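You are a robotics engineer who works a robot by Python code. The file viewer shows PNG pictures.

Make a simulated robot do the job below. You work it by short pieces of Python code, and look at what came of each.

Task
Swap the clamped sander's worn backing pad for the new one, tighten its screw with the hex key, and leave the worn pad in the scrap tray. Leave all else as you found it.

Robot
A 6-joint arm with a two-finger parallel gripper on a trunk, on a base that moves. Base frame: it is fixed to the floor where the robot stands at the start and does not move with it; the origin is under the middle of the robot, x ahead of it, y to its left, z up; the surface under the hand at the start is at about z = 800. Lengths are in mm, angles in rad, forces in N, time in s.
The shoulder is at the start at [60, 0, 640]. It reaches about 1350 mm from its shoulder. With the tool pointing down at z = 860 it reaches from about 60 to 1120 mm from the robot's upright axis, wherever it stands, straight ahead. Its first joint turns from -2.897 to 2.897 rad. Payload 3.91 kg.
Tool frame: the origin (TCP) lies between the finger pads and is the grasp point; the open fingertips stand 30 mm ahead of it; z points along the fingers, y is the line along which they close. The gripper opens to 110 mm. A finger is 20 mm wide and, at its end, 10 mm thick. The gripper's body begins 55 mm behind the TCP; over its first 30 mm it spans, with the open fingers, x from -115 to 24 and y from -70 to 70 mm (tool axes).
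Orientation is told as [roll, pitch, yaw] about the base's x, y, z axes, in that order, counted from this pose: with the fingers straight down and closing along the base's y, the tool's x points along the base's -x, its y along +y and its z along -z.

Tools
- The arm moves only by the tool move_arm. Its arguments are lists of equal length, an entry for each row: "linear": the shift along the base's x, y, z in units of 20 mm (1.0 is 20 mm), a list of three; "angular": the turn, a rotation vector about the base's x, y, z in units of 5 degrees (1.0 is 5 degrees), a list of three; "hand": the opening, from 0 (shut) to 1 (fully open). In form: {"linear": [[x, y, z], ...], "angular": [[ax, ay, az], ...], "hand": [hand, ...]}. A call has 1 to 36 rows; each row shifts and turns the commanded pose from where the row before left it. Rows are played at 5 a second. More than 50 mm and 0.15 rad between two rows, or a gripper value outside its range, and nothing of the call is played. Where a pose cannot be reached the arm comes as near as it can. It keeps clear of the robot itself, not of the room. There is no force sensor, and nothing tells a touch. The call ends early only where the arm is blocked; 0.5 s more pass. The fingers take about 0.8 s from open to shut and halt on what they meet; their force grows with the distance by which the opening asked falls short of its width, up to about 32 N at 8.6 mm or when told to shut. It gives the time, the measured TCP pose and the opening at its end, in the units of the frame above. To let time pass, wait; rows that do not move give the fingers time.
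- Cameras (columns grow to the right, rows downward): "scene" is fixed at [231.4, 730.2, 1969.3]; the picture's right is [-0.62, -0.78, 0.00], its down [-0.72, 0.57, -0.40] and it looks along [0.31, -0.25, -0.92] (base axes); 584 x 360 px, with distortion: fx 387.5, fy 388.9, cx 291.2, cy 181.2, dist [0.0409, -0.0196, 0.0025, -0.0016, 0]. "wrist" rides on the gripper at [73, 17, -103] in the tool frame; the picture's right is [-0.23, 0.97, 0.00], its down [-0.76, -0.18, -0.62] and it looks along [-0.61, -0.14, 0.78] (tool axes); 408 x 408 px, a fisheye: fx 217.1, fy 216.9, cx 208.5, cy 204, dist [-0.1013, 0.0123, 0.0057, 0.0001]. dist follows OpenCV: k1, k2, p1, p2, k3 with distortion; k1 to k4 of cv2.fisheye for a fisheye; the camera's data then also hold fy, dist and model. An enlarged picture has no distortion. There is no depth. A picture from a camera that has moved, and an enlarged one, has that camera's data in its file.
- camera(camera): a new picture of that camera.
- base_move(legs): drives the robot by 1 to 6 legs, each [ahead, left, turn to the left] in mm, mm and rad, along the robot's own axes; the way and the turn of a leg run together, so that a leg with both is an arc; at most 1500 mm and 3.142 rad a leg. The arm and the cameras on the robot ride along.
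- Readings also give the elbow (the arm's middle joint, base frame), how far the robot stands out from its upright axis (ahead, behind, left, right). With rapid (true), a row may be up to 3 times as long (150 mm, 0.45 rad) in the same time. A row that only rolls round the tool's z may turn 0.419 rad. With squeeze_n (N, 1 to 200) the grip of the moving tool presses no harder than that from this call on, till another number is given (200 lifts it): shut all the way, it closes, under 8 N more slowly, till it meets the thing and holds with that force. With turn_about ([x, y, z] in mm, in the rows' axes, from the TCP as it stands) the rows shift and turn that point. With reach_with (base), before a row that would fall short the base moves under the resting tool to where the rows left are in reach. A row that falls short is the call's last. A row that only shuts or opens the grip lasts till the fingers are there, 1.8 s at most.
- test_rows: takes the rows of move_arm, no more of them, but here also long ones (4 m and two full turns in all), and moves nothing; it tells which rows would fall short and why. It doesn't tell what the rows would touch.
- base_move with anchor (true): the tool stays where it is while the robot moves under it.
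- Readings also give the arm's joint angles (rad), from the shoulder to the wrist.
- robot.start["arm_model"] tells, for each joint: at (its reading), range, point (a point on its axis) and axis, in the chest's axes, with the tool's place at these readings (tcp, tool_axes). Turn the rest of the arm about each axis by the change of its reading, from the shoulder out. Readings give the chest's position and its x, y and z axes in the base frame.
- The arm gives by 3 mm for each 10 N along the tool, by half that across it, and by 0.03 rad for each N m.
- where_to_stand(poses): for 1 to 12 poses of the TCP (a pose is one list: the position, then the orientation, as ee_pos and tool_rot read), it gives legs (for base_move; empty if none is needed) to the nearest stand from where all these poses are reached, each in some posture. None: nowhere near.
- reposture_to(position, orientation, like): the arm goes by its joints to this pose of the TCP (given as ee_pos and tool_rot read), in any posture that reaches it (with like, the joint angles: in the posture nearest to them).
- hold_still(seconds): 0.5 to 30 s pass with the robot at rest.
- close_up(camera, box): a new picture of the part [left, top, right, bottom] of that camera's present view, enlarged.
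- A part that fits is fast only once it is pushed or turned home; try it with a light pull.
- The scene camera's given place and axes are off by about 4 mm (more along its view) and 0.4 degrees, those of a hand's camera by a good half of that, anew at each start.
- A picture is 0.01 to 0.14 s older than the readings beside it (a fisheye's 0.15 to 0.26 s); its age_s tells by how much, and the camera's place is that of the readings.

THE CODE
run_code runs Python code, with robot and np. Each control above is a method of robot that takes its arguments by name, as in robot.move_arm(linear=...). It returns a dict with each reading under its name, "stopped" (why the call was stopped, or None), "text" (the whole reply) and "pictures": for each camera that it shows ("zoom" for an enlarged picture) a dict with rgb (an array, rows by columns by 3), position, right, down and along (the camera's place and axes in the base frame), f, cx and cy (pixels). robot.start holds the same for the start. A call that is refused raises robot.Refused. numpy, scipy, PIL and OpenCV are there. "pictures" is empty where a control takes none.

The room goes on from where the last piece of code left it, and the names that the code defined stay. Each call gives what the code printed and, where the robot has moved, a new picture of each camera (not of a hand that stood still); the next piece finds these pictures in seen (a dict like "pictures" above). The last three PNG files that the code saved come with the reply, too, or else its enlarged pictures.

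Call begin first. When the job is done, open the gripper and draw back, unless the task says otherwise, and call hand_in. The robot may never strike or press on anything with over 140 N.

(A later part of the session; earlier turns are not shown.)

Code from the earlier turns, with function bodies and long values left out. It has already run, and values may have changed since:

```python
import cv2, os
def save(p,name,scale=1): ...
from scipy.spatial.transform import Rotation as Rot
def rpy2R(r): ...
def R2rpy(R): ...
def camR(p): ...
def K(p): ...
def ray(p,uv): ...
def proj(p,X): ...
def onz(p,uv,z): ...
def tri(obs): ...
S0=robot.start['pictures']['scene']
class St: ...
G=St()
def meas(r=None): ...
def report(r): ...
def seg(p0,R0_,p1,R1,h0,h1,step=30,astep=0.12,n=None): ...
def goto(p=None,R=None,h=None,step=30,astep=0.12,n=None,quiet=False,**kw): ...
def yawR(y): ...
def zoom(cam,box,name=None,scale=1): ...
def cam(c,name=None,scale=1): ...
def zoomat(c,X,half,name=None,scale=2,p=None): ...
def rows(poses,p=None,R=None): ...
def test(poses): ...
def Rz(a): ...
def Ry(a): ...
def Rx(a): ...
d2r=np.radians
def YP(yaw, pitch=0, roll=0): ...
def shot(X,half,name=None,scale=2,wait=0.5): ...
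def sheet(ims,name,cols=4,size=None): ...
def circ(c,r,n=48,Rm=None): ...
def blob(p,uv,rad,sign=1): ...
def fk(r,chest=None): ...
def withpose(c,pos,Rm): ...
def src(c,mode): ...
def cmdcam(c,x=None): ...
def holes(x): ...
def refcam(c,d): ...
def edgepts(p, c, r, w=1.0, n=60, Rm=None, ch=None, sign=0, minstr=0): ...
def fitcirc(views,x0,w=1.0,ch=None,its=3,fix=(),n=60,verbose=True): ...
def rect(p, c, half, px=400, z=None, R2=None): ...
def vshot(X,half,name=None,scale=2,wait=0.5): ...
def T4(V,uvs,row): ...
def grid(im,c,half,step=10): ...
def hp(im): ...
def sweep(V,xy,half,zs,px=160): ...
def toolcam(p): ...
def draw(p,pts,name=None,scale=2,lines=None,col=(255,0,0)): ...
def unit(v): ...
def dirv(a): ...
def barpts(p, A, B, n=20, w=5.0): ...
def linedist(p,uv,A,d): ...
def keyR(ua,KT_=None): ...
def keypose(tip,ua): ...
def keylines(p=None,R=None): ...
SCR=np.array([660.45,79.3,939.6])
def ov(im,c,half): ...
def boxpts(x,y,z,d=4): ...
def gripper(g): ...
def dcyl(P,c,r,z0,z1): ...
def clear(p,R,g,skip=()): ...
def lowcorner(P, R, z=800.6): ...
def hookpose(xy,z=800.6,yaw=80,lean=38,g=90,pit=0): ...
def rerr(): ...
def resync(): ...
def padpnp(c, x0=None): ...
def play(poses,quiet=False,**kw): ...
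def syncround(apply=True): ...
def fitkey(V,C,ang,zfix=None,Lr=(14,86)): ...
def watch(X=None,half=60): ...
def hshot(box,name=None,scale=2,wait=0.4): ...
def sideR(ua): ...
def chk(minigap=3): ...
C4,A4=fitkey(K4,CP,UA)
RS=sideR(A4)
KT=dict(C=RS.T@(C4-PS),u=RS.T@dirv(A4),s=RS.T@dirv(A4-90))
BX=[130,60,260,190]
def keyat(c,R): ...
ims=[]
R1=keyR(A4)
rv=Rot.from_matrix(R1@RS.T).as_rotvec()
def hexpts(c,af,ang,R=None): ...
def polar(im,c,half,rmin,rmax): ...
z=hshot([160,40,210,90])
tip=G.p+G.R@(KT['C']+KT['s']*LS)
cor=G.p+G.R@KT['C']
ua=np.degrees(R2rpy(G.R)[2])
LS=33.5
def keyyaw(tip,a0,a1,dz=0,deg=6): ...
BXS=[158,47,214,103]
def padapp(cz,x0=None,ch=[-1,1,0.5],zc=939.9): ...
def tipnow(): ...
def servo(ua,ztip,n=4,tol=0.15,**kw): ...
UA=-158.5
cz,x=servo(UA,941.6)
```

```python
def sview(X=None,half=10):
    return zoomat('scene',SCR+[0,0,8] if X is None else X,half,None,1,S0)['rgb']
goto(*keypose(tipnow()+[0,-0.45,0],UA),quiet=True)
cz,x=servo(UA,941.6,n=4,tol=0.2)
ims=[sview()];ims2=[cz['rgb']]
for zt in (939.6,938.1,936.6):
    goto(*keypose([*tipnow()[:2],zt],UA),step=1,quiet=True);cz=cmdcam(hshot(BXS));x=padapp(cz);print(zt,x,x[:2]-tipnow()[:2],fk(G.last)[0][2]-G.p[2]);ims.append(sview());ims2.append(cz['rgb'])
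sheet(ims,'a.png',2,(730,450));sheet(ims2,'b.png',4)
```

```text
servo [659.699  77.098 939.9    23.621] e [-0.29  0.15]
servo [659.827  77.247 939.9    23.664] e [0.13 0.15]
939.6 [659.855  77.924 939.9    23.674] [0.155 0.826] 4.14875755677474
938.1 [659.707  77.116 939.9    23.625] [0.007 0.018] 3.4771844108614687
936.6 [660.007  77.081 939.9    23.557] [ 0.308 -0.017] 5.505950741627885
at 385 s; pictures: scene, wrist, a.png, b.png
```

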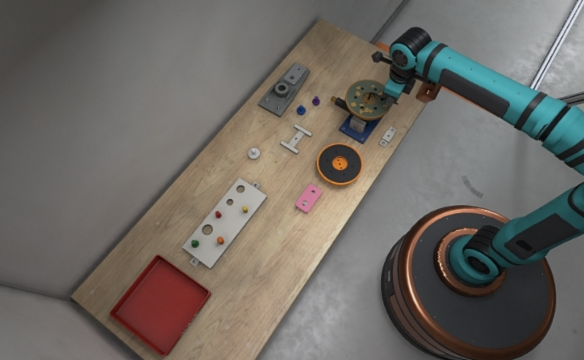

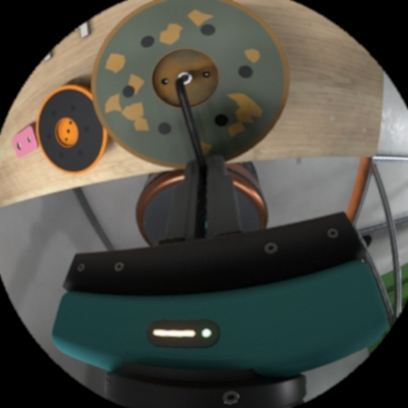

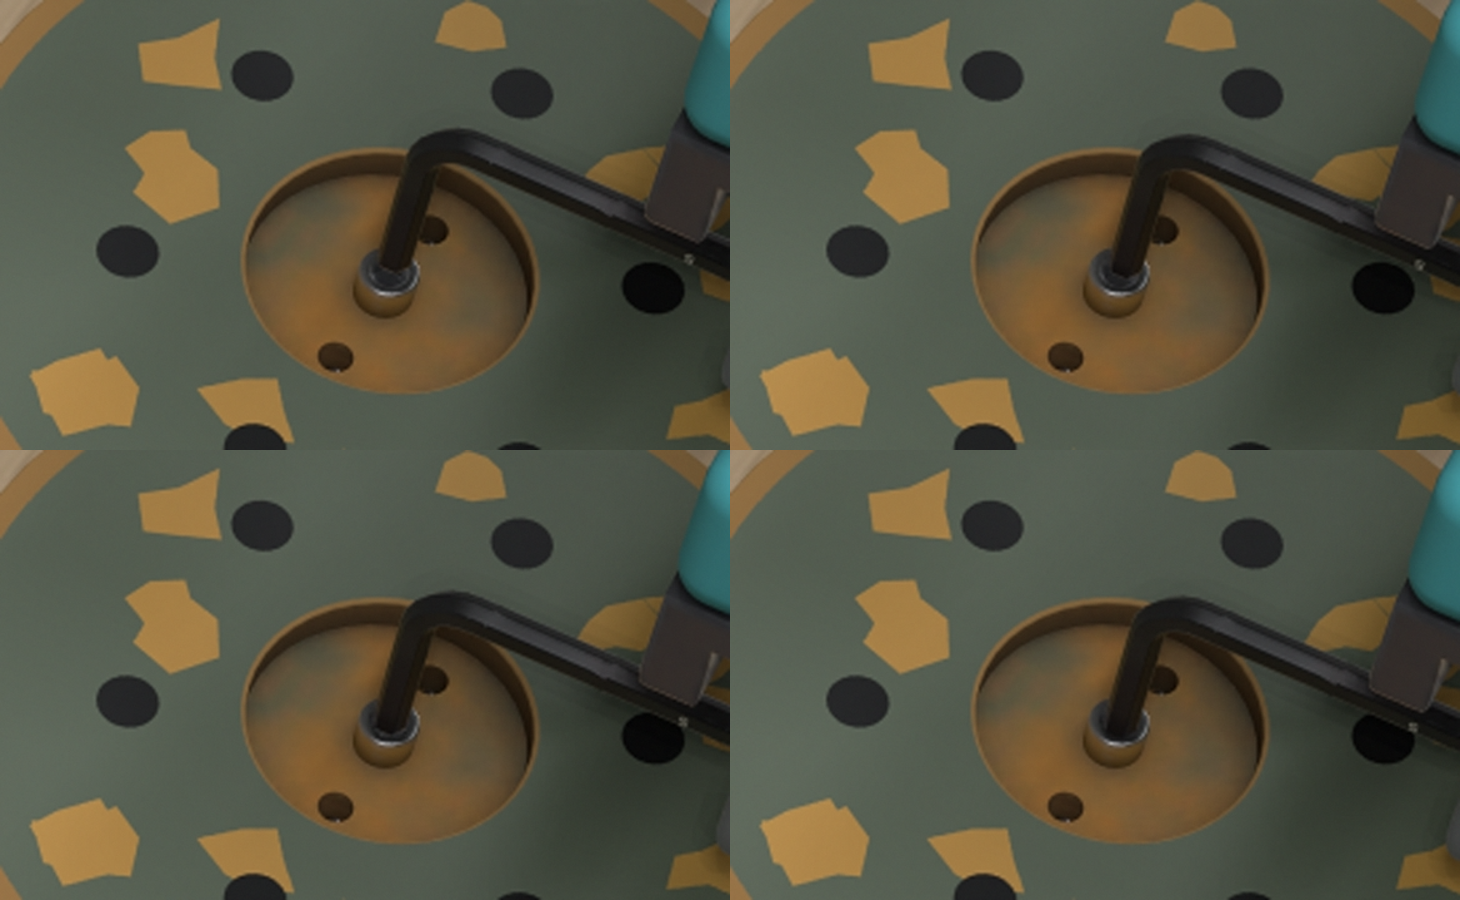

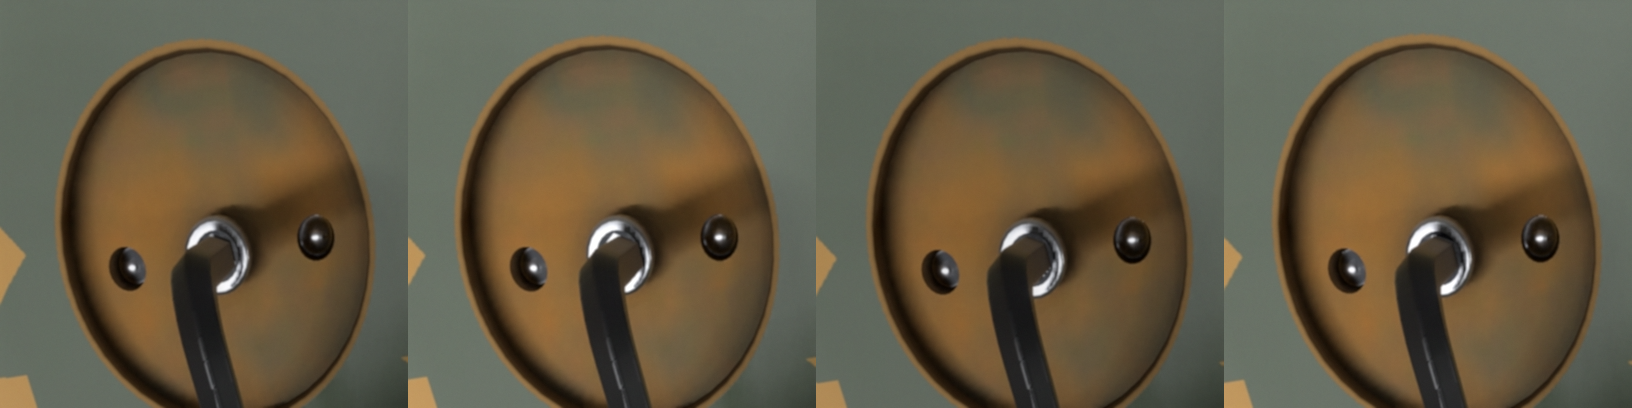

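```python
def gray(im): return cv2.cvtColor(im,cv2.COLOR_RGB2GRAY).astype(np.float32)
def track(a,b,box,m=25,dark=None):
    x0,y0,x1,y1=box;A=gray(a);B=gray(b)
    if dark: A=np.minimum(A,dark);B=np.minimum(B,dark)
    T=A[y0:y1,x0:x1];S=B[max(0,y0-m):y1+m,max(0,x0-m):x1+m];r=cv2.matchTemplate(S,T,cv2.TM_CCOEFF_NORMED);j,i=np.unravel_index(r.argmax(),r.shape)
    def sub(a,b,c): return 0.5*(a-c)/(a-2*b+c)
    di=sub(*r[j,i-1:i+2]) if 0<i<r.shape[1]-1 else 0;dj=sub(*r[j-1:j+2,i]) if 0<j<r.shape[0]-1 else 0
    return np.array([i+di-min(m,x0),j+dj-min(m,y0)]).round(2)
zs=zoomat('scene',SCR+[0,0,8],10,None,1,S0);print('px per mm down',proj(zs,SCR+[0,0,30])-proj(zs,SCR+[0,0,31]))
ref=ims[0];bb=(315,90,420,150);hb=(510,90,560,195)
for im in ims: print(track(ref,im,bb,dark=60),track(ref,im,hb))
ims3=[]
for zt in (935.6,934.6):
    goto(*keypose([*tipnow()[:2],zt],UA),step=1,quiet=True);cz=cmdcam(hshot(BXS));x=padapp(cz);im=sview();print(zt,x,x[:2]-tipnow()[:2],track(ref,im,bb,dark=60),track(ref,im,hb));ims3.append(im)
sheet(ims3,'a.png',2,(730,450));save(cz,'b.png',2)
```

```text
px per mm down [-0.934  3.121]
[-0. -0.] [-0.01  0.  ]
[1.1  4.74] [0.11 4.65]
[-3.75  9.92] [-4.85 10.51]
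[-3.94 14.17] [-5.2  15.41]
935.6 [659.884  77.264 939.9    23.673] [0.185 0.166] [-5.75 19.53] [-6.09 21.2 ]
934.6 [659.876  77.447 939.9    23.596] [0.176 0.349] [-6.52 19.94] [-8.77 21.56]
at 387 s; pictures: scene, wrist, a.png, b.png
```

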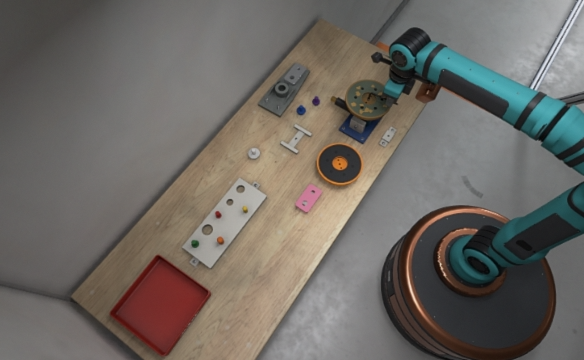

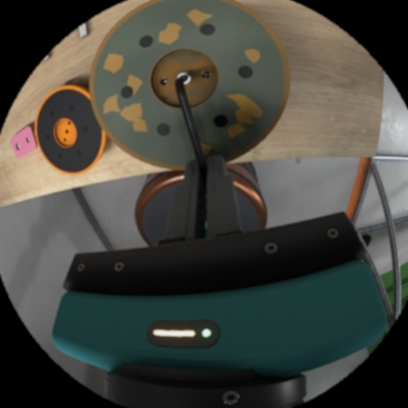

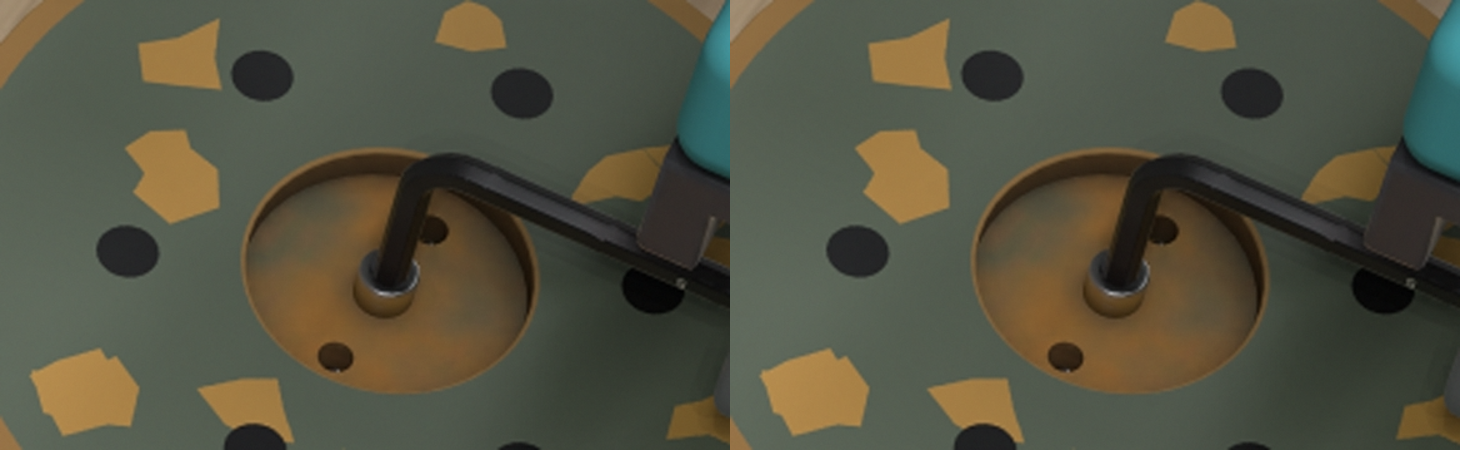

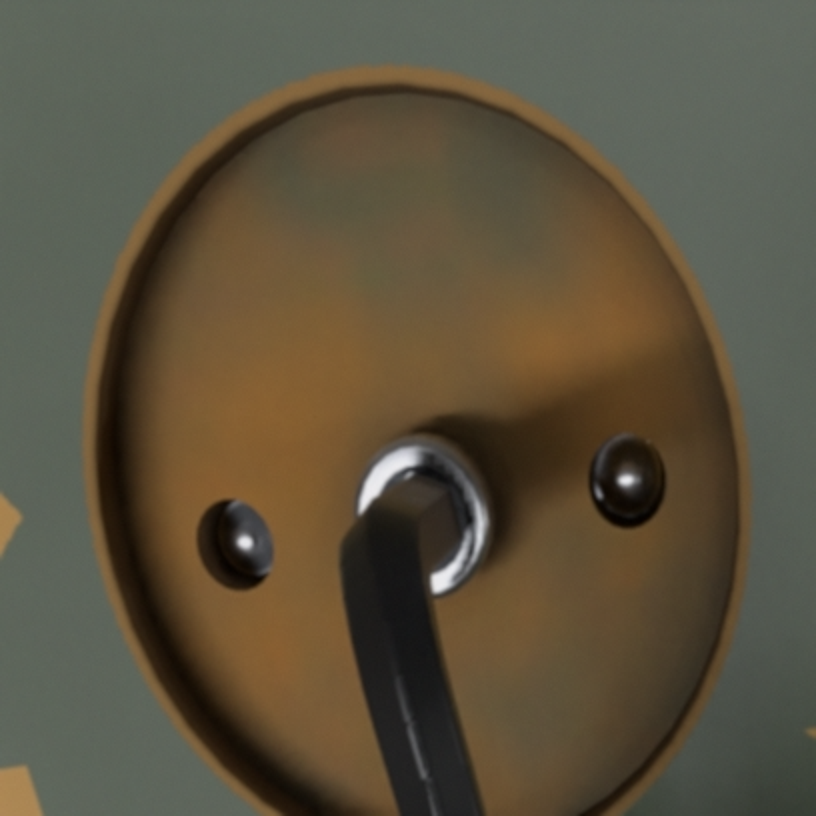

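```python
def wrapd(a): return (a+180)%360-180
def status(tag=''):
    cz=cmdcam(hshot(BXS));x=padapp(cz,ch=PCH);p,R=meas();pf,Rf=fk(G.last)
    e=G.R.T@(pf-G.p-np.array([-4.6,0.0,4.0]));rv=G.R.T@Rot.from_matrix(R@G.R.T).as_rotvec()
    print(tag,'cmd yaw %.1f'%UA,'yaw err %.1f'%wrapd(np.degrees(R2rpy(R)[2])-UA),'gap',G.last['finger_gap'],'fk err tool',e.round(1),'rot',(rv*1000).round(0),'pad-tip',(x[:2]-tipnow()[:2]).round(2),'r %.2f'%x[3])
    return cz
PCH=[-1,1,0.5]
ims=[];ims2=[]
cen=tipnow().copy()
for k in range(1,5):
    c=cen+(np.array([660.2,78.7,cen[2]])-cen)*min(1,k/3)
    a1=UA+3
    play(keyyaw(c,UA,a1,deg=1),quiet=True);UA=a1
    ims2.append(status()['rgb']);ims.append(sview(half=14))
sheet(ims,'a.png',2,(730,450));sheet(ims2,'b.png',4)
```

```text
cmd yaw -155.5 yaw err 0.4 gap 3.7 fk err tool [ 1.  -1.7 -0.8] rot [ 2. -6. -7.] pad-tip [0.37 0.07] r 23.65
 cmd yaw -152.5 yaw err 0.2 gap 3.7 fk err tool [ 1.2 -0.8  0. ] rot [ 1. -3. -4.] pad-tip [0.25 0.06] r 23.67
 cmd yaw -149.5 yaw err 0.1 gap 3.7 fk err tool [ 0.9 -0.3 -1. ] rot [ 1. -8. -2.] pad-tip [0.31 0.  ] r 23.67
 cmd yaw -146.5 yaw err 0.5 gap 3.7 fk err tool [ 0.8 -0.1 -0.4] rot [  5. -10.  -8.] pad-tip [ 0.42 -0.15] r 23.65
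at 393 s; pictures: scene, wrist, a.png, b.png
```

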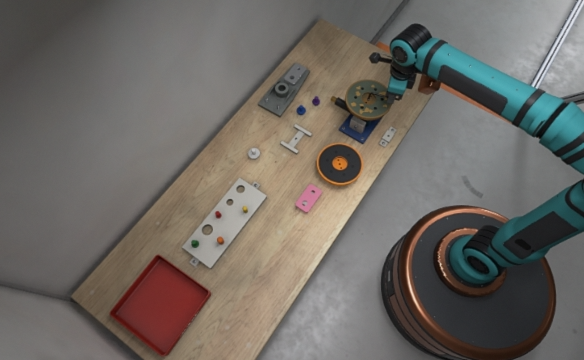

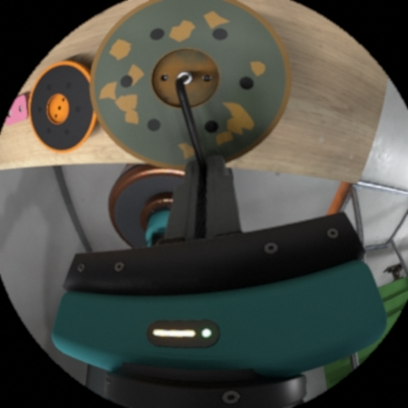

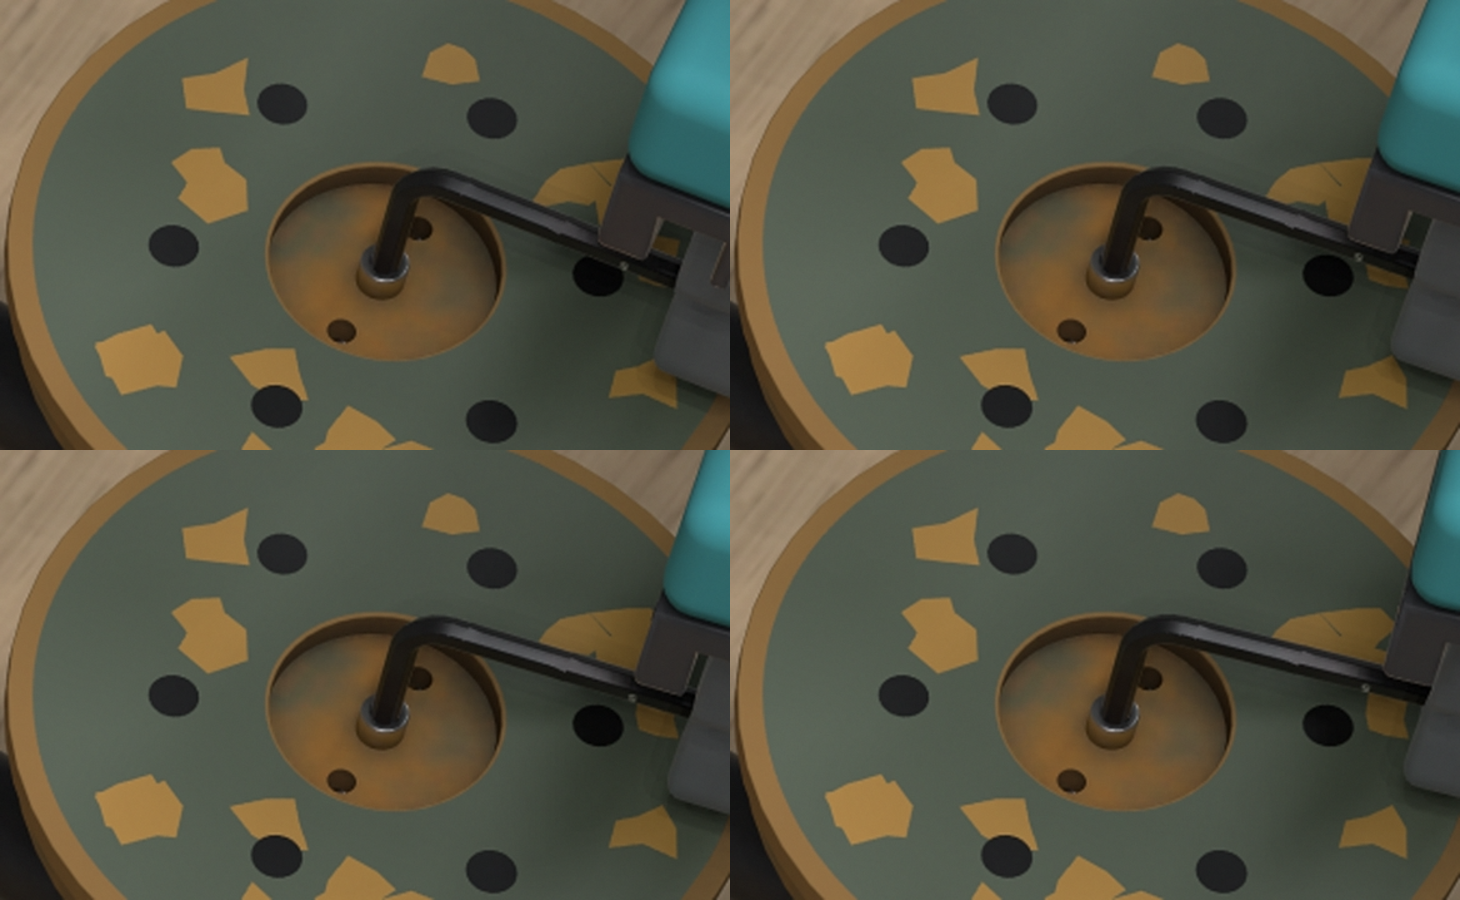

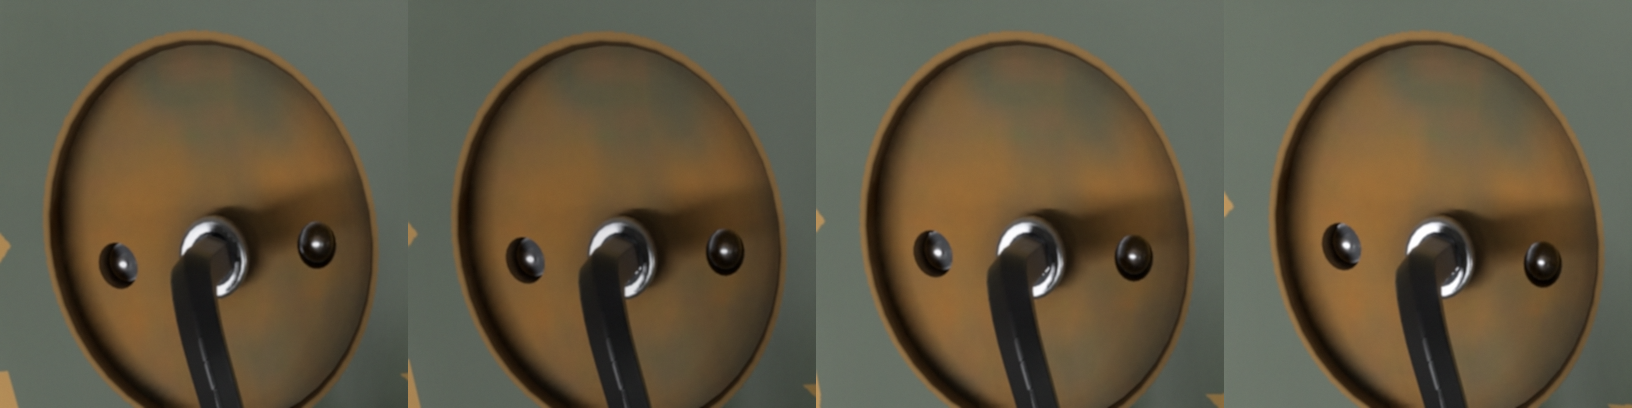

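```python
ims=[];ims2=[]
c=np.array([660.3,79.0,934.7])
for k in range(8):
    a1=UA+(3 if k<4 else 5)
    play(keyyaw(c,UA,a1,deg=1),quiet=True);UA=a1
    ims2.append(status()['rgb']);ims.append(sview(half=14))
    if abs(wrapd(np.degrees(R2rpy(meas()[1])[2])-UA))>2.5: break
sheet(ims[1::2] if len(ims)>4 else ims,'a.png',2,(730,450));sheet(ims2,'b.png',4)
```

```text
cmd yaw -143.5 yaw err 0.1 gap 3.7 fk err tool [ 0.8  0.1 -0.4] rot [-1. -9. -2.] pad-tip [ 0.43 -0.18] r 23.68
 cmd yaw -140.5 yaw err 0.3 gap 3.7 fk err tool [ 0.1 -0.4 -0.9] rot [ 2. -6. -5.] pad-tip [ 0.55 -0.32] r 23.67
 cmd yaw -137.5 yaw err 0.4 gap 3.7 fk err tool [ 0.8 -0.  -1.4] rot [ 6. -8. -8.] pad-tip [ 0.45 -0.16] r 23.66
 cmd yaw -134.5 yaw err 0.2 gap 3.7 fk err tool [-0.1  0.5  0.2] rot [ 2. -6. -3.] pad-tip [ 0.32 -0.05] r 23.67
 cmd yaw -129.5 yaw err 0.1 gap 3.7 fk err tool [ 0.7  0.3 -0.2] rot [ 6. -7. -1.] pad-tip [ 0.34 -0.03] r 23.65
 cmd yaw -124.5 yaw err 0.2 gap 3.7 fk err tool [ 0.3  0.2 -0.6] rot [ 4. -7. -3.] pad-tip [ 0.53 -0.15] r 23.66
 cmd yaw -119.5 yaw err 0.5 gap 3.7 fk err tool [ 0.6  0.6 -1. ] rot [ 6. -8. -9.] pad-tip [ 0.46 -0.05] r 23.65
 cmd yaw -114.5 yaw err 0.5 gap 3.7 fk err tool [ 0.3  0.3 -0.8] rot [ 2. -8. -8.] pad-tip [ 0.35 -0.  ] r 23.64
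at 408 s; pictures: scene, wrist, a.png, b.png
```

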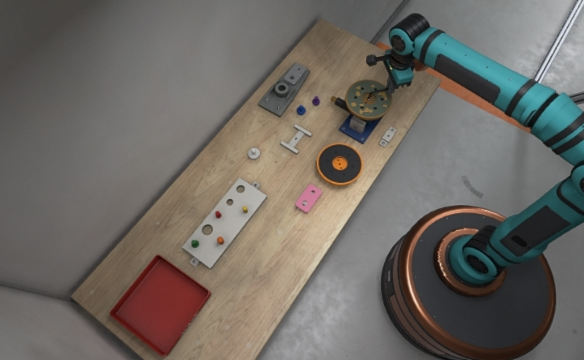

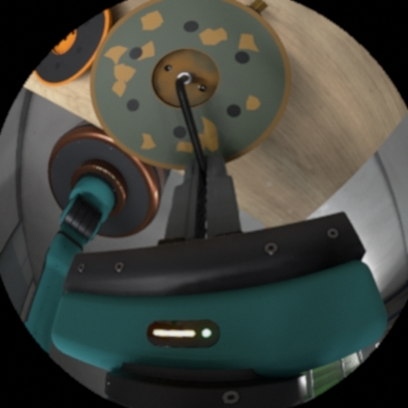

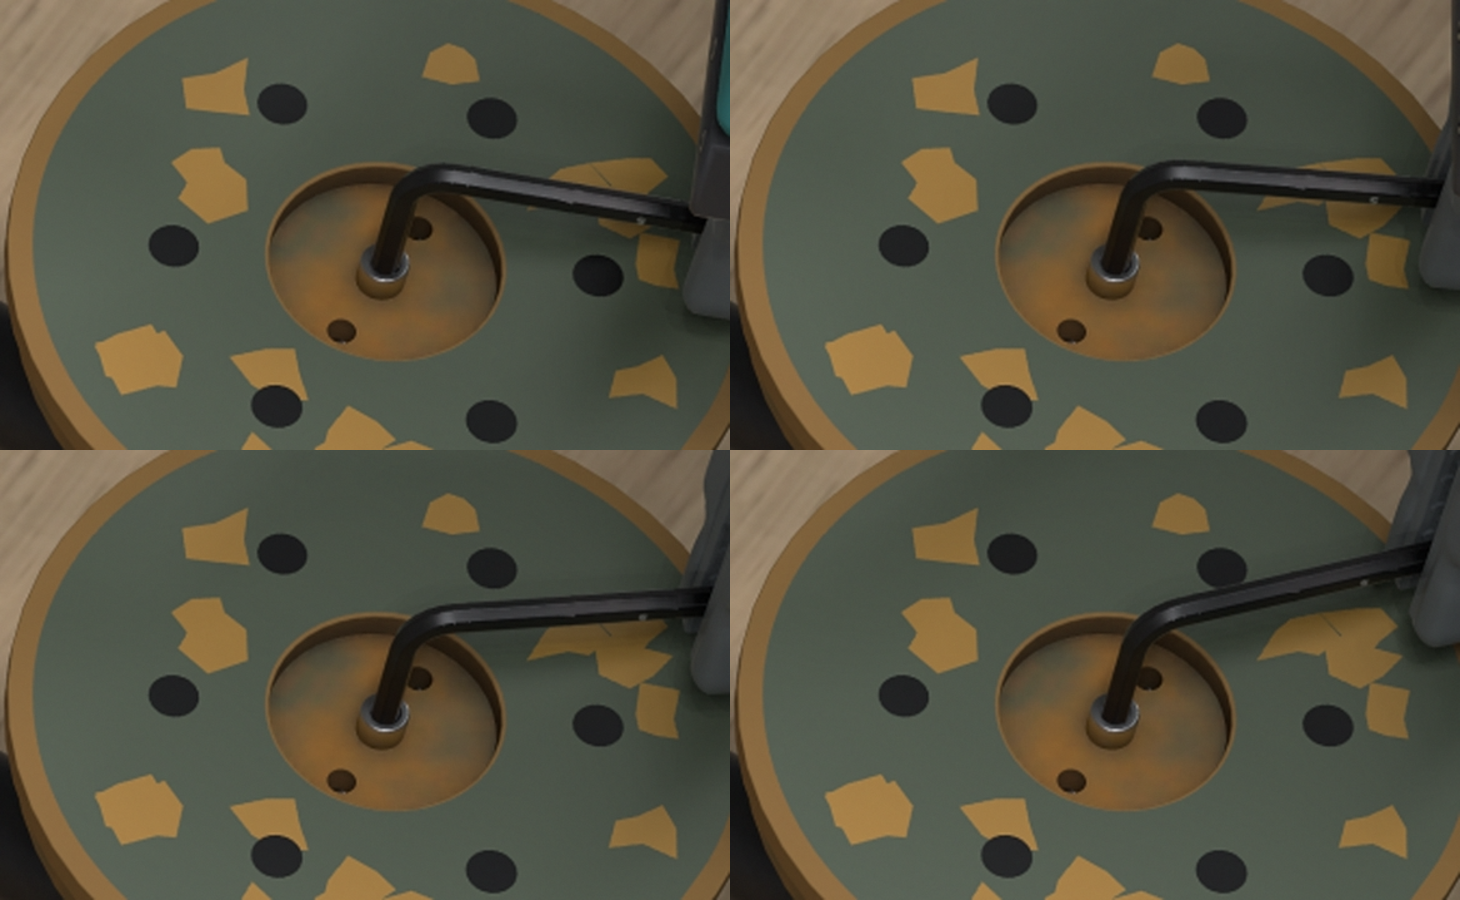

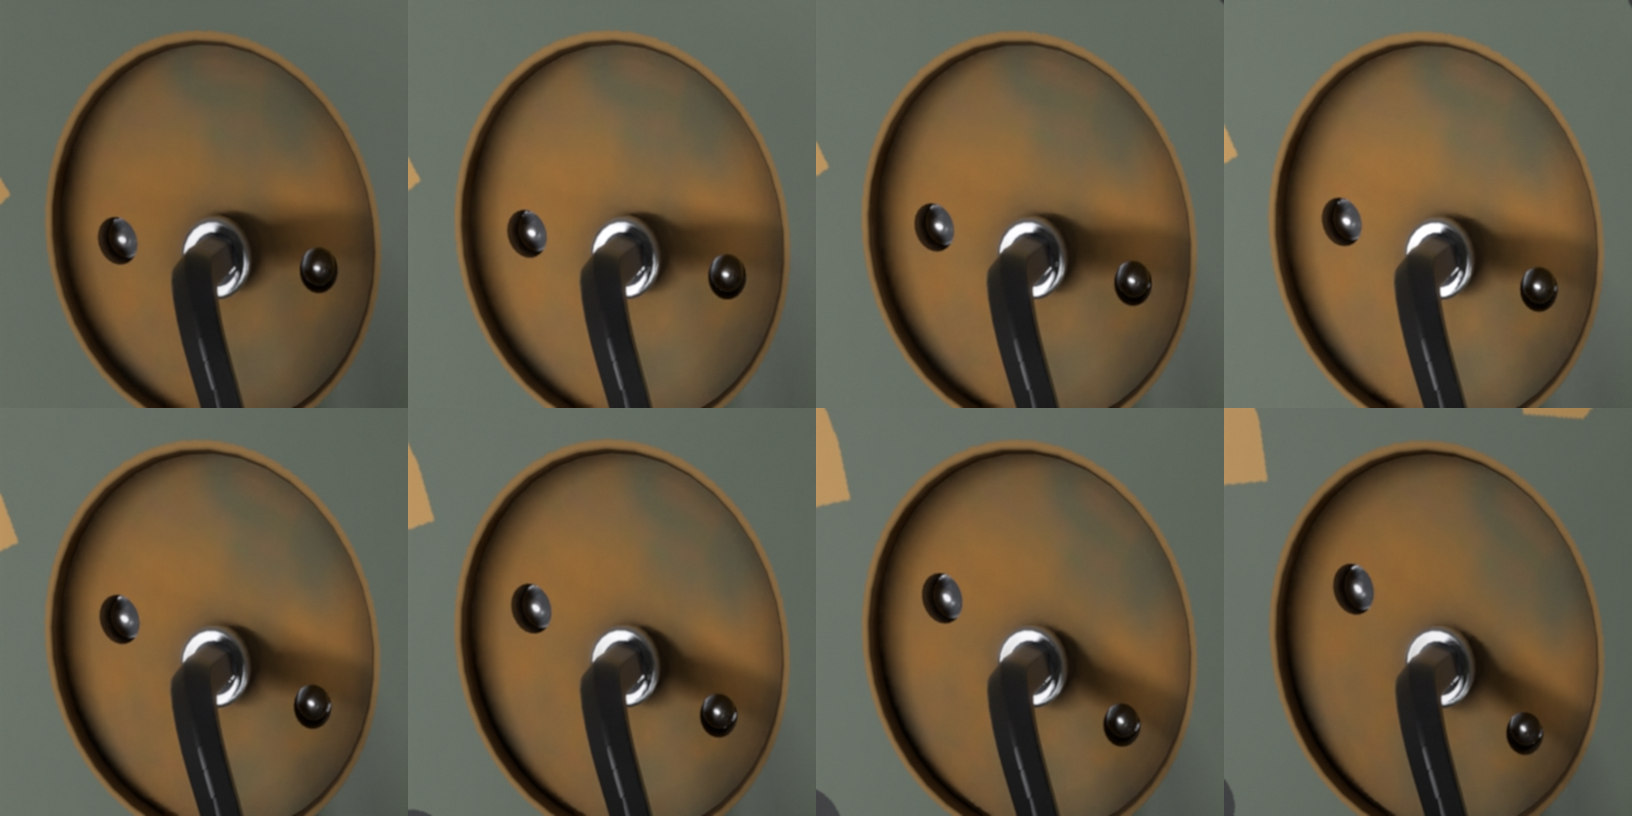

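```python
ims=[];ims2=[]
c=np.array([660.45,79.2,935.0])
for k in range(6):
    a1=min(170,UA+48)
    dz=(a1-UA)/360
    play(keyyaw(c,UA,a1,dz,deg=4),quiet=True);UA=a1;c=c+[0,0,dz]
    ims2.append(status()['rgb']);ims.append(sview(half=14))
    if abs(wrapd(np.degrees(R2rpy(meas()[1])[2])-UA))>2.5: break
sheet(ims,'a.png',3);sheet(ims2,'b.png',3)
```

```text
cmd yaw -66.5 yaw err 0.4 gap 3.7 fk err tool [-0.3  1.  -1.8] rot [  4. -10.  -7.] pad-tip [ 0.14 -0.06] r 23.63
 cmd yaw -18.5 yaw err 0.5 gap 3.7 fk err tool [-0.5  2.7 -1.3] rot [ 4. -3. -9.] pad-tip [ 0.15 -0.05] r 23.64
 cmd yaw 29.5 yaw err 0.1 gap 3.7 fk err tool [-2.   1.8 -1.7] rot [ 4. -6. -1.] pad-tip [ 0.26 -0.47] r 23.70
 cmd yaw 77.5 yaw err 0.1 gap 3.7 fk err tool [-1.7 -0.7 -0.2] rot [ 2. -1. -1.] pad-tip [-0.09 -0.23] r 23.82
 cmd yaw 125.5 yaw err 0.1 gap 3.7 fk err tool [-1.2 -1.5  0.1] rot [-5. -6. -3.] pad-tip [-0.   -0.41] r 23.85
 cmd yaw 170.0 yaw err 0.1 gap 3.7 fk err tool [-0.7 -1.5 -0.6] rot [-0. -6. -2.] pad-tip [ 0.09 -0.88] r 23.82
at 429 s; pictures: scene, wrist, a.png, b.png
```

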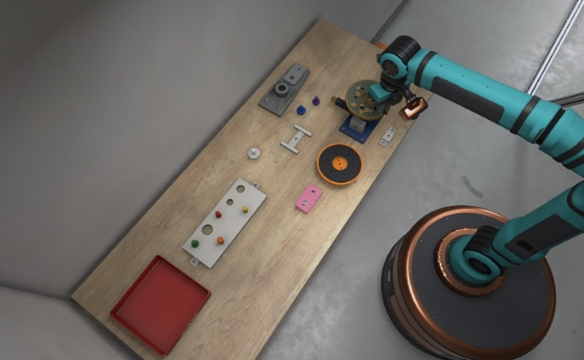

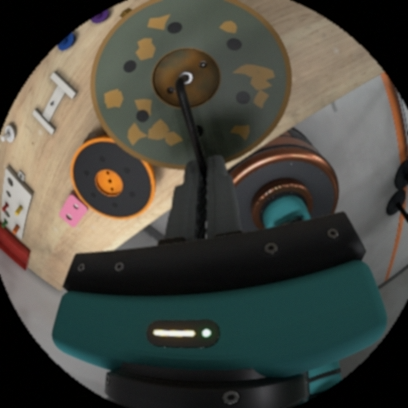

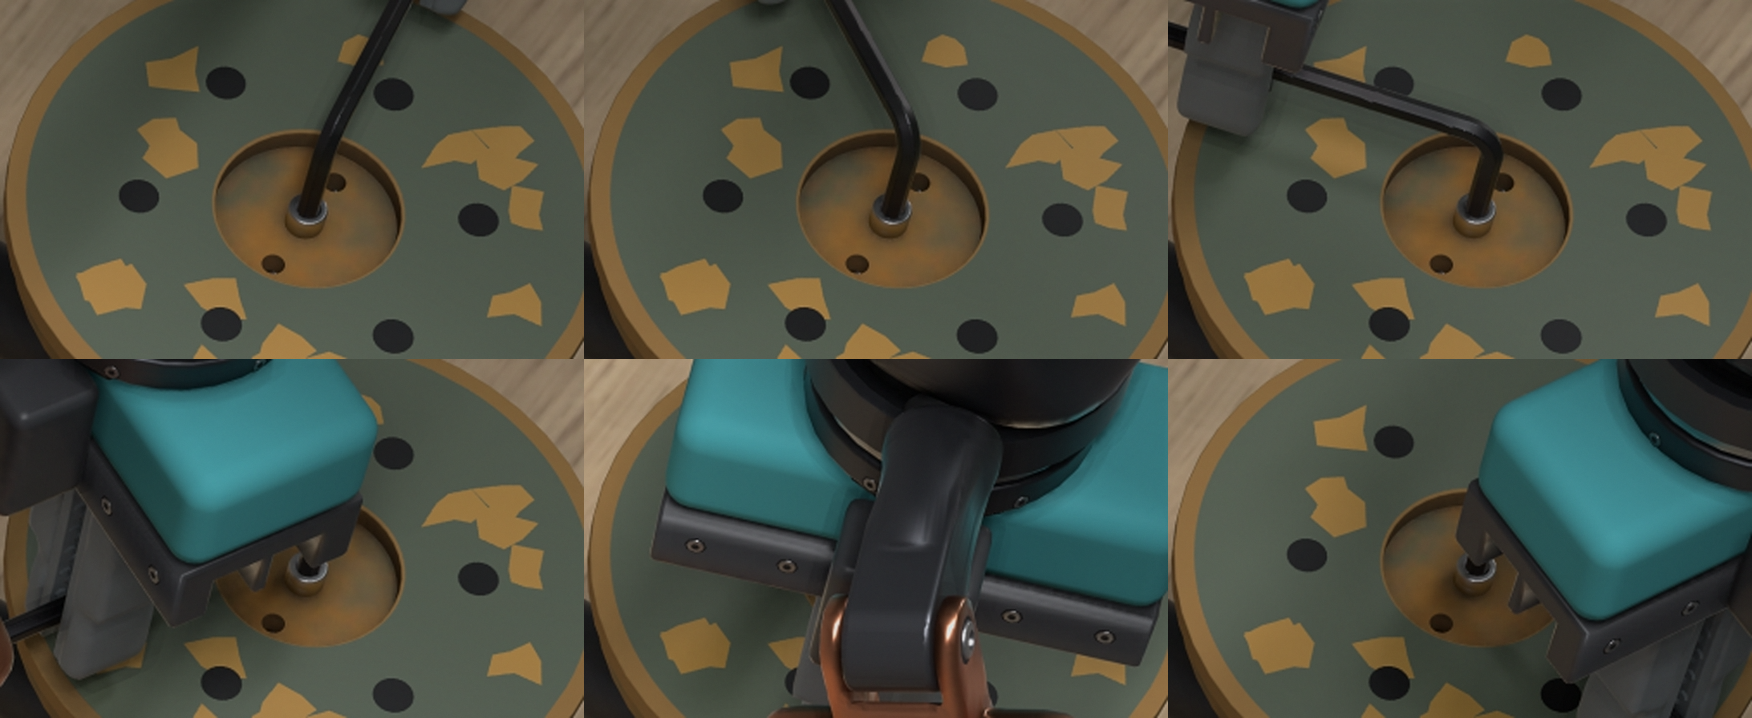

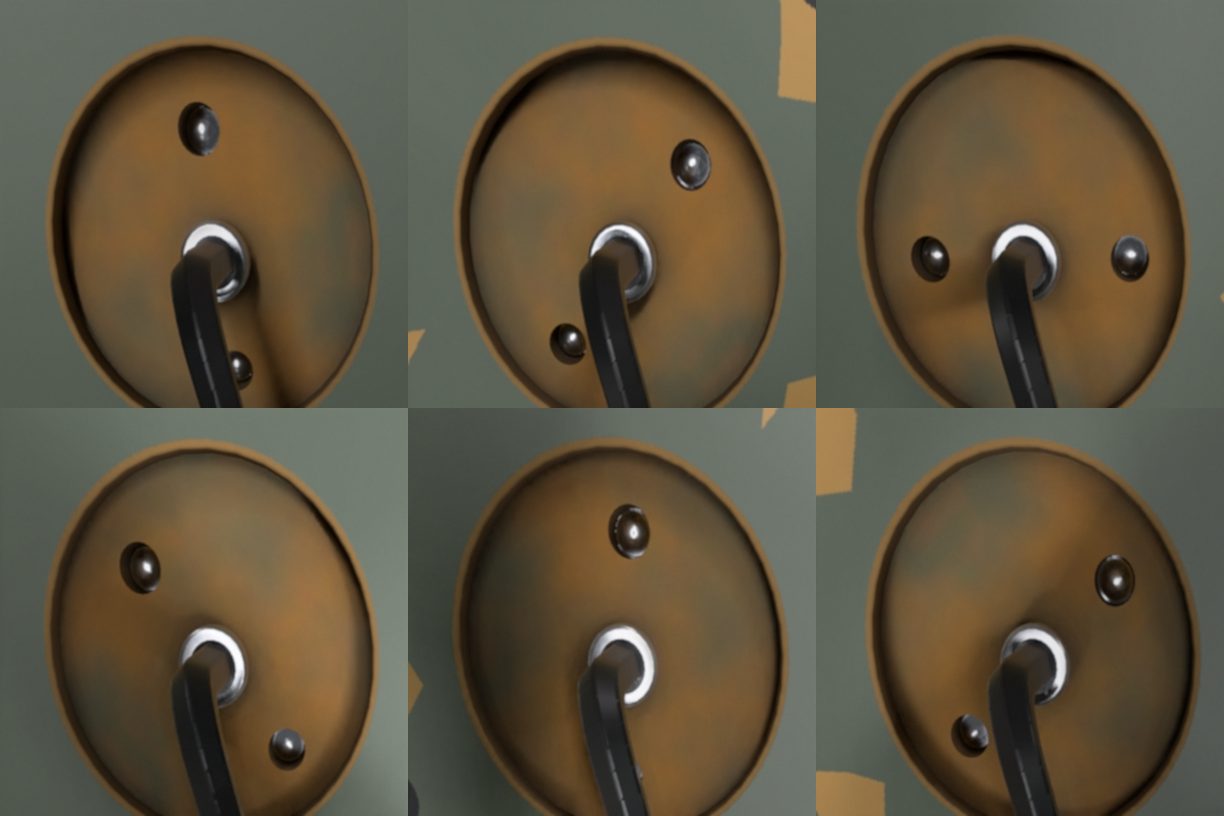

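```python
goto(*keypose(tipnow()+[0,0,10],UA),step=2,quiet=True)
t=SCR+[0,0,15]
goto(*keypose(t+dirv(UA)*12,UA),step=6,quiet=True)
play(keyyaw(tipnow(),UA,29.4),quiet=True);UA=29.4
goto(*keypose([672,86,961.2],UA),step=6)
cz=cmdcam(hshot([160,40,210,90]));x=padapp(cz);print(x)
draw(cz,[x[:3]],'a',2,lines=[hexpts(tipnow(),5,UA)])
sheet([grid(rect(cz,[*x[:2],937],6,600),x,6,1),grid(rect(cz,tipnow(),6,600),tipnow(),6,1)],'b.png',2)
zoomat('scene',SCR+[0,0,8],10,'c',2,S0)
```

```text
t 437.8 pos [728.4, 120.6, 1012.1] rot [-0.007, 0.002, 0.524] gap 3.7 j [-0.182, 0.134, 0.0, 1.525, -0.007, 1.478, -0.34] stop None | err [-0.9  2.   1.4]
[660.562  79.283 939.9    23.861]
at 438 s; pictures: scene, wrist, a.png, b.png, c.png
```

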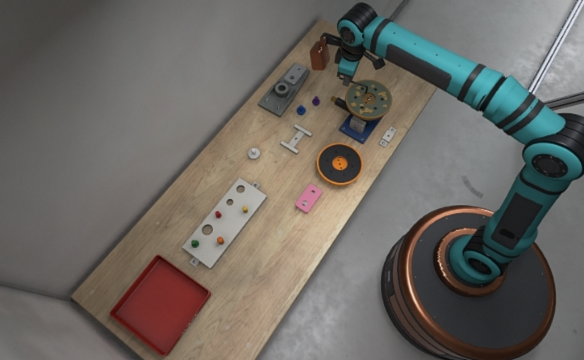

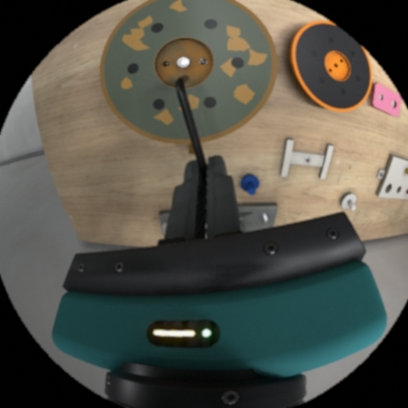

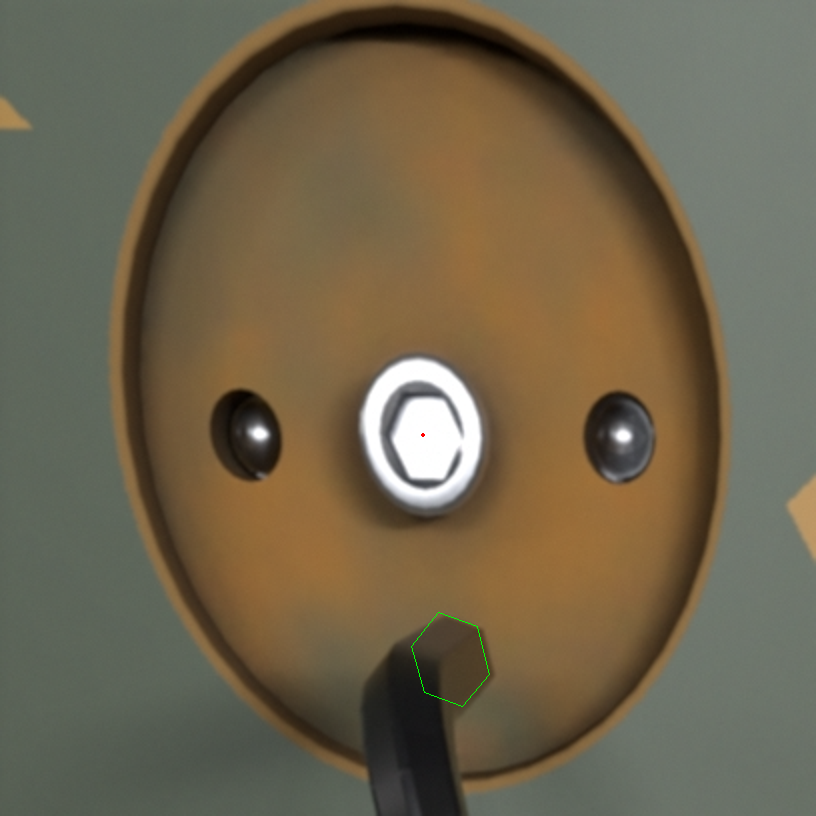

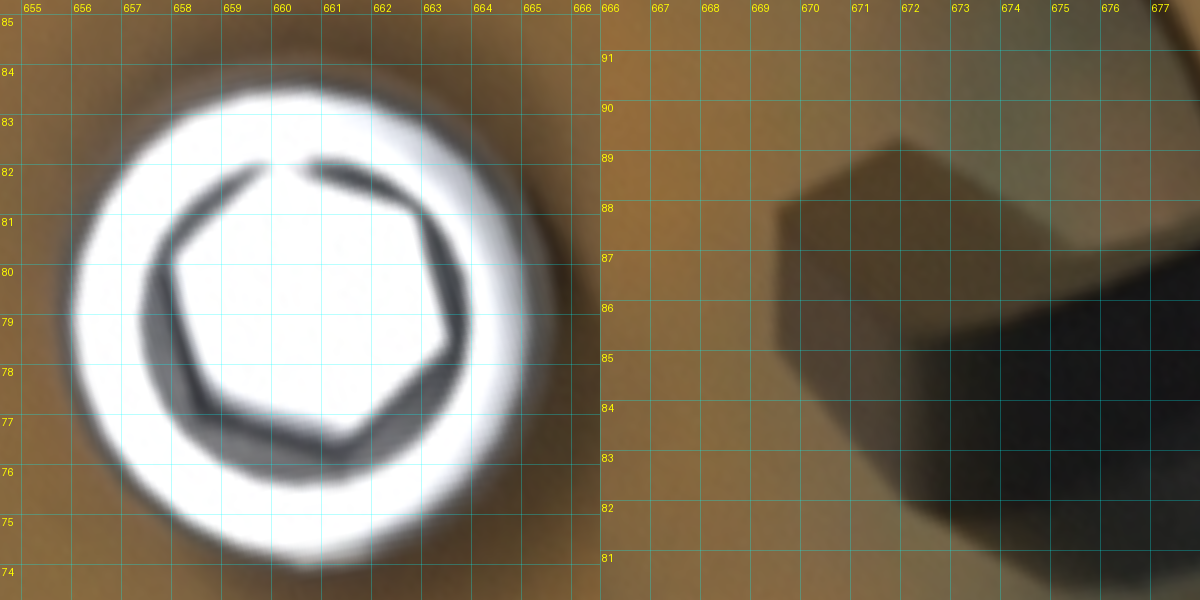

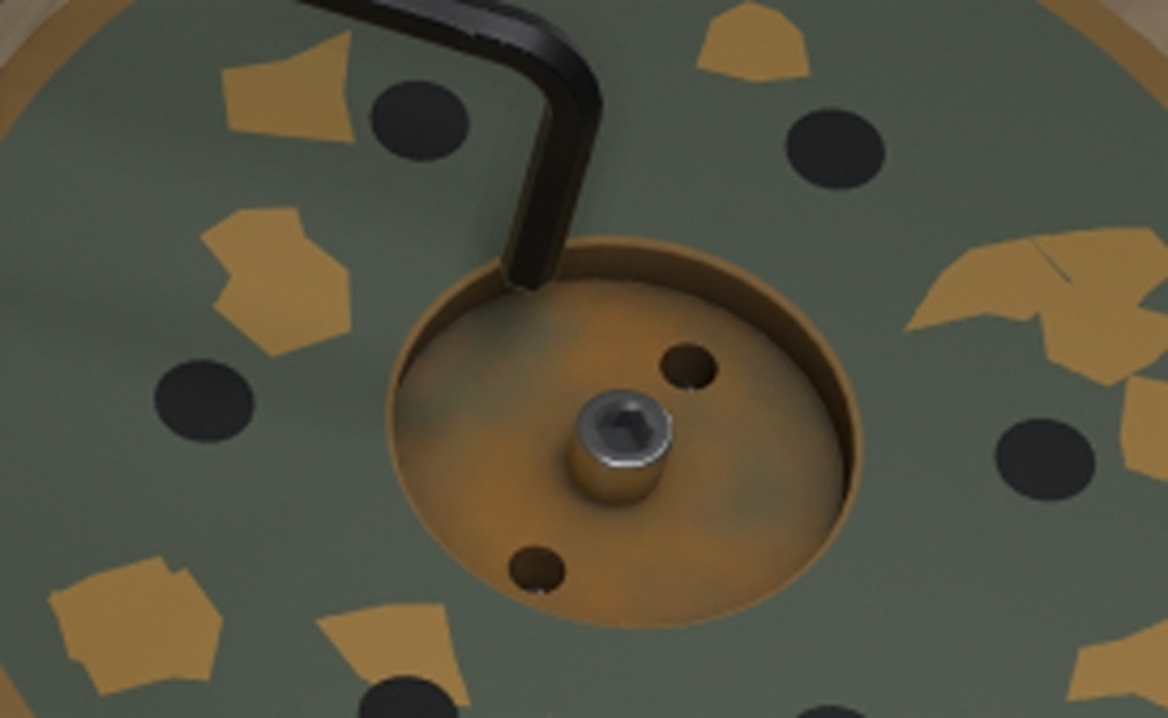

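```python
def key_to_platform(ua=29.4,r=24.5):
    RS=sideR(ua);R1=keyR(ua);rv=Rot.from_matrix(RS@R1.T).as_rotvec()
    goto(*keyat([672,86,995],R1),step=8,quiet=True);chk()
    play([keyat([672,86,995-10*t],Rot.from_rotvec(rv*t).as_matrix()@R1)+(0,) for t in np.linspace(0,1,31)[1:]],quiet=True);chk()
    CP=np.array([660.4,79.3,942.3])+dirv(ua)*r
    goto(*keyat(CP+[0,0,20],RS),step=8,quiet=True);chk()
    goto(*keyat(CP+[0,0,4],RS),step=5);chk()
    print(clear(*keyat(CP,RS),18))
    return CP,RS
CP,RS=key_to_platform()
a=hshot(BX)['rgb']
goto(*keyat(CP,RS),step=1.5)
b=hshot(BX)['rgb']
sheet([a,b],'a.png',2,(600,600))
```

```text
t 448.7 pos [730.0, 138.4, 947.5] rot [-1.574, 0.006, 0.517] gap 3.7 j [-0.51, 0.202, 0.0, 1.95, -1.578, 1.567, 0.579] stop None | err [-1.3  0.8  1.5]
{'finger': {'sanderpad': 5.4}, 'body': {'sanderpad': 22.2}}
t 450.6 pos [729.6, 138.5, 944.2] rot [-1.576, 0.007, 0.515] gap 3.7 j [-0.508, 0.206, 0.0, 1.953, -1.58, 1.567, 0.585] stop None | err [-1.7  0.9  2.2]
at 451 s; pictures: scene, wrist, a.png
```

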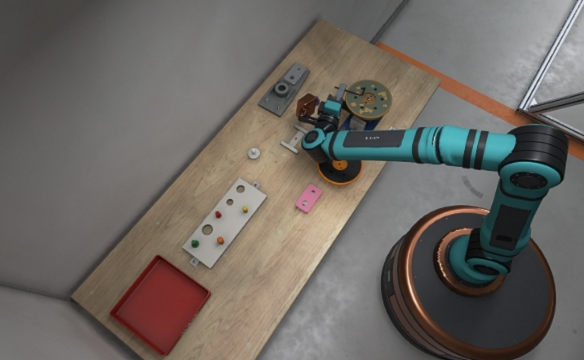

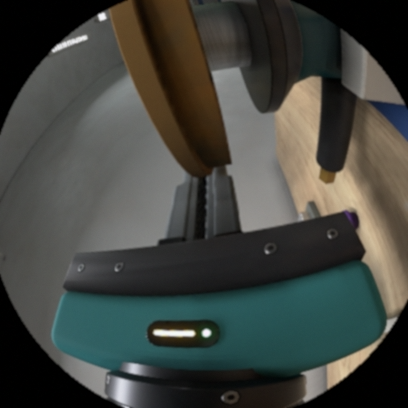

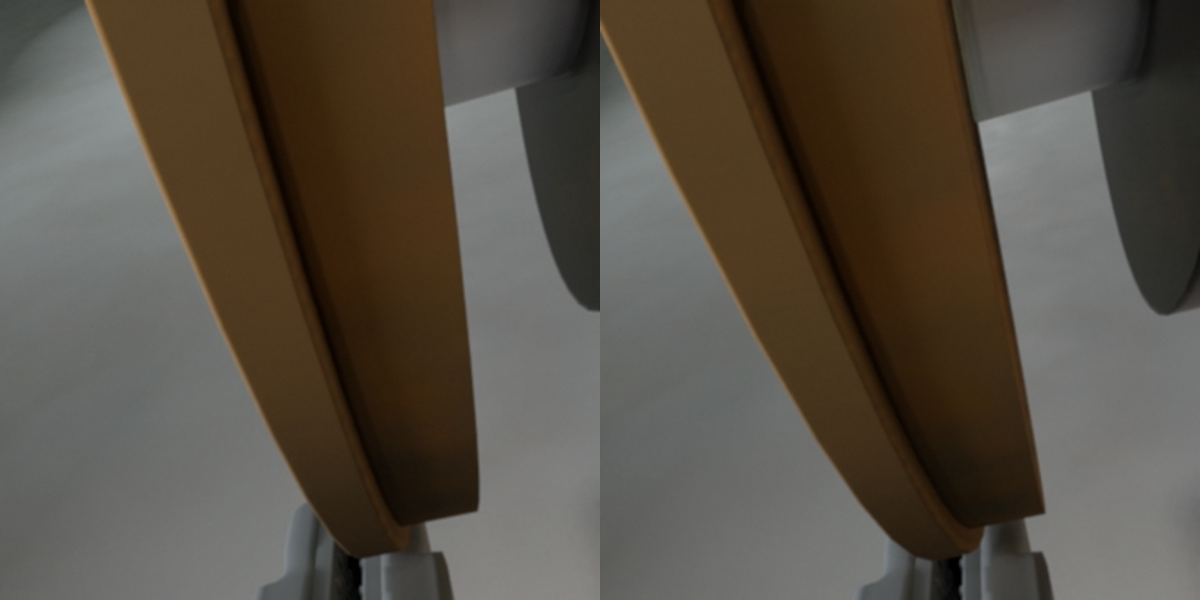

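```python
def release_and_view(CP,ua):
    goto(h=18/110,n=3,quiet=True);G.last=robot.hold_still(seconds=.5)
    goto(G.p-G.R[:,2]*30,step=6,quiet=True);goto(G.p-G.R[:,2]*20+[0,0,45],quiet=True)
    goto([740,150,1040],YP(ua),astep=0.1,quiet=True)
    V=[]
    for p_,R_ in [([705,105,1010],YP(-40)),([705,105,1010],YP(ua+50)),([725,115,1000],YP(ua))]:
        goto(p_,R_,h=1,quiet=True);V.append(vshot([712,102,942],66))
    C,A=fitkey(V,CP,ua);c=[715,100,942.1]
    sheet([grid(rect(v,c,60,600),c,60) for v in V],'a.png',3)
    return C,A
C5,A5=release_and_view(CP,29.4)
```

```text
key [681.052  90.076 943.352  29.648] 0.36
at 470 s; pictures: scene, wrist, a.png
```

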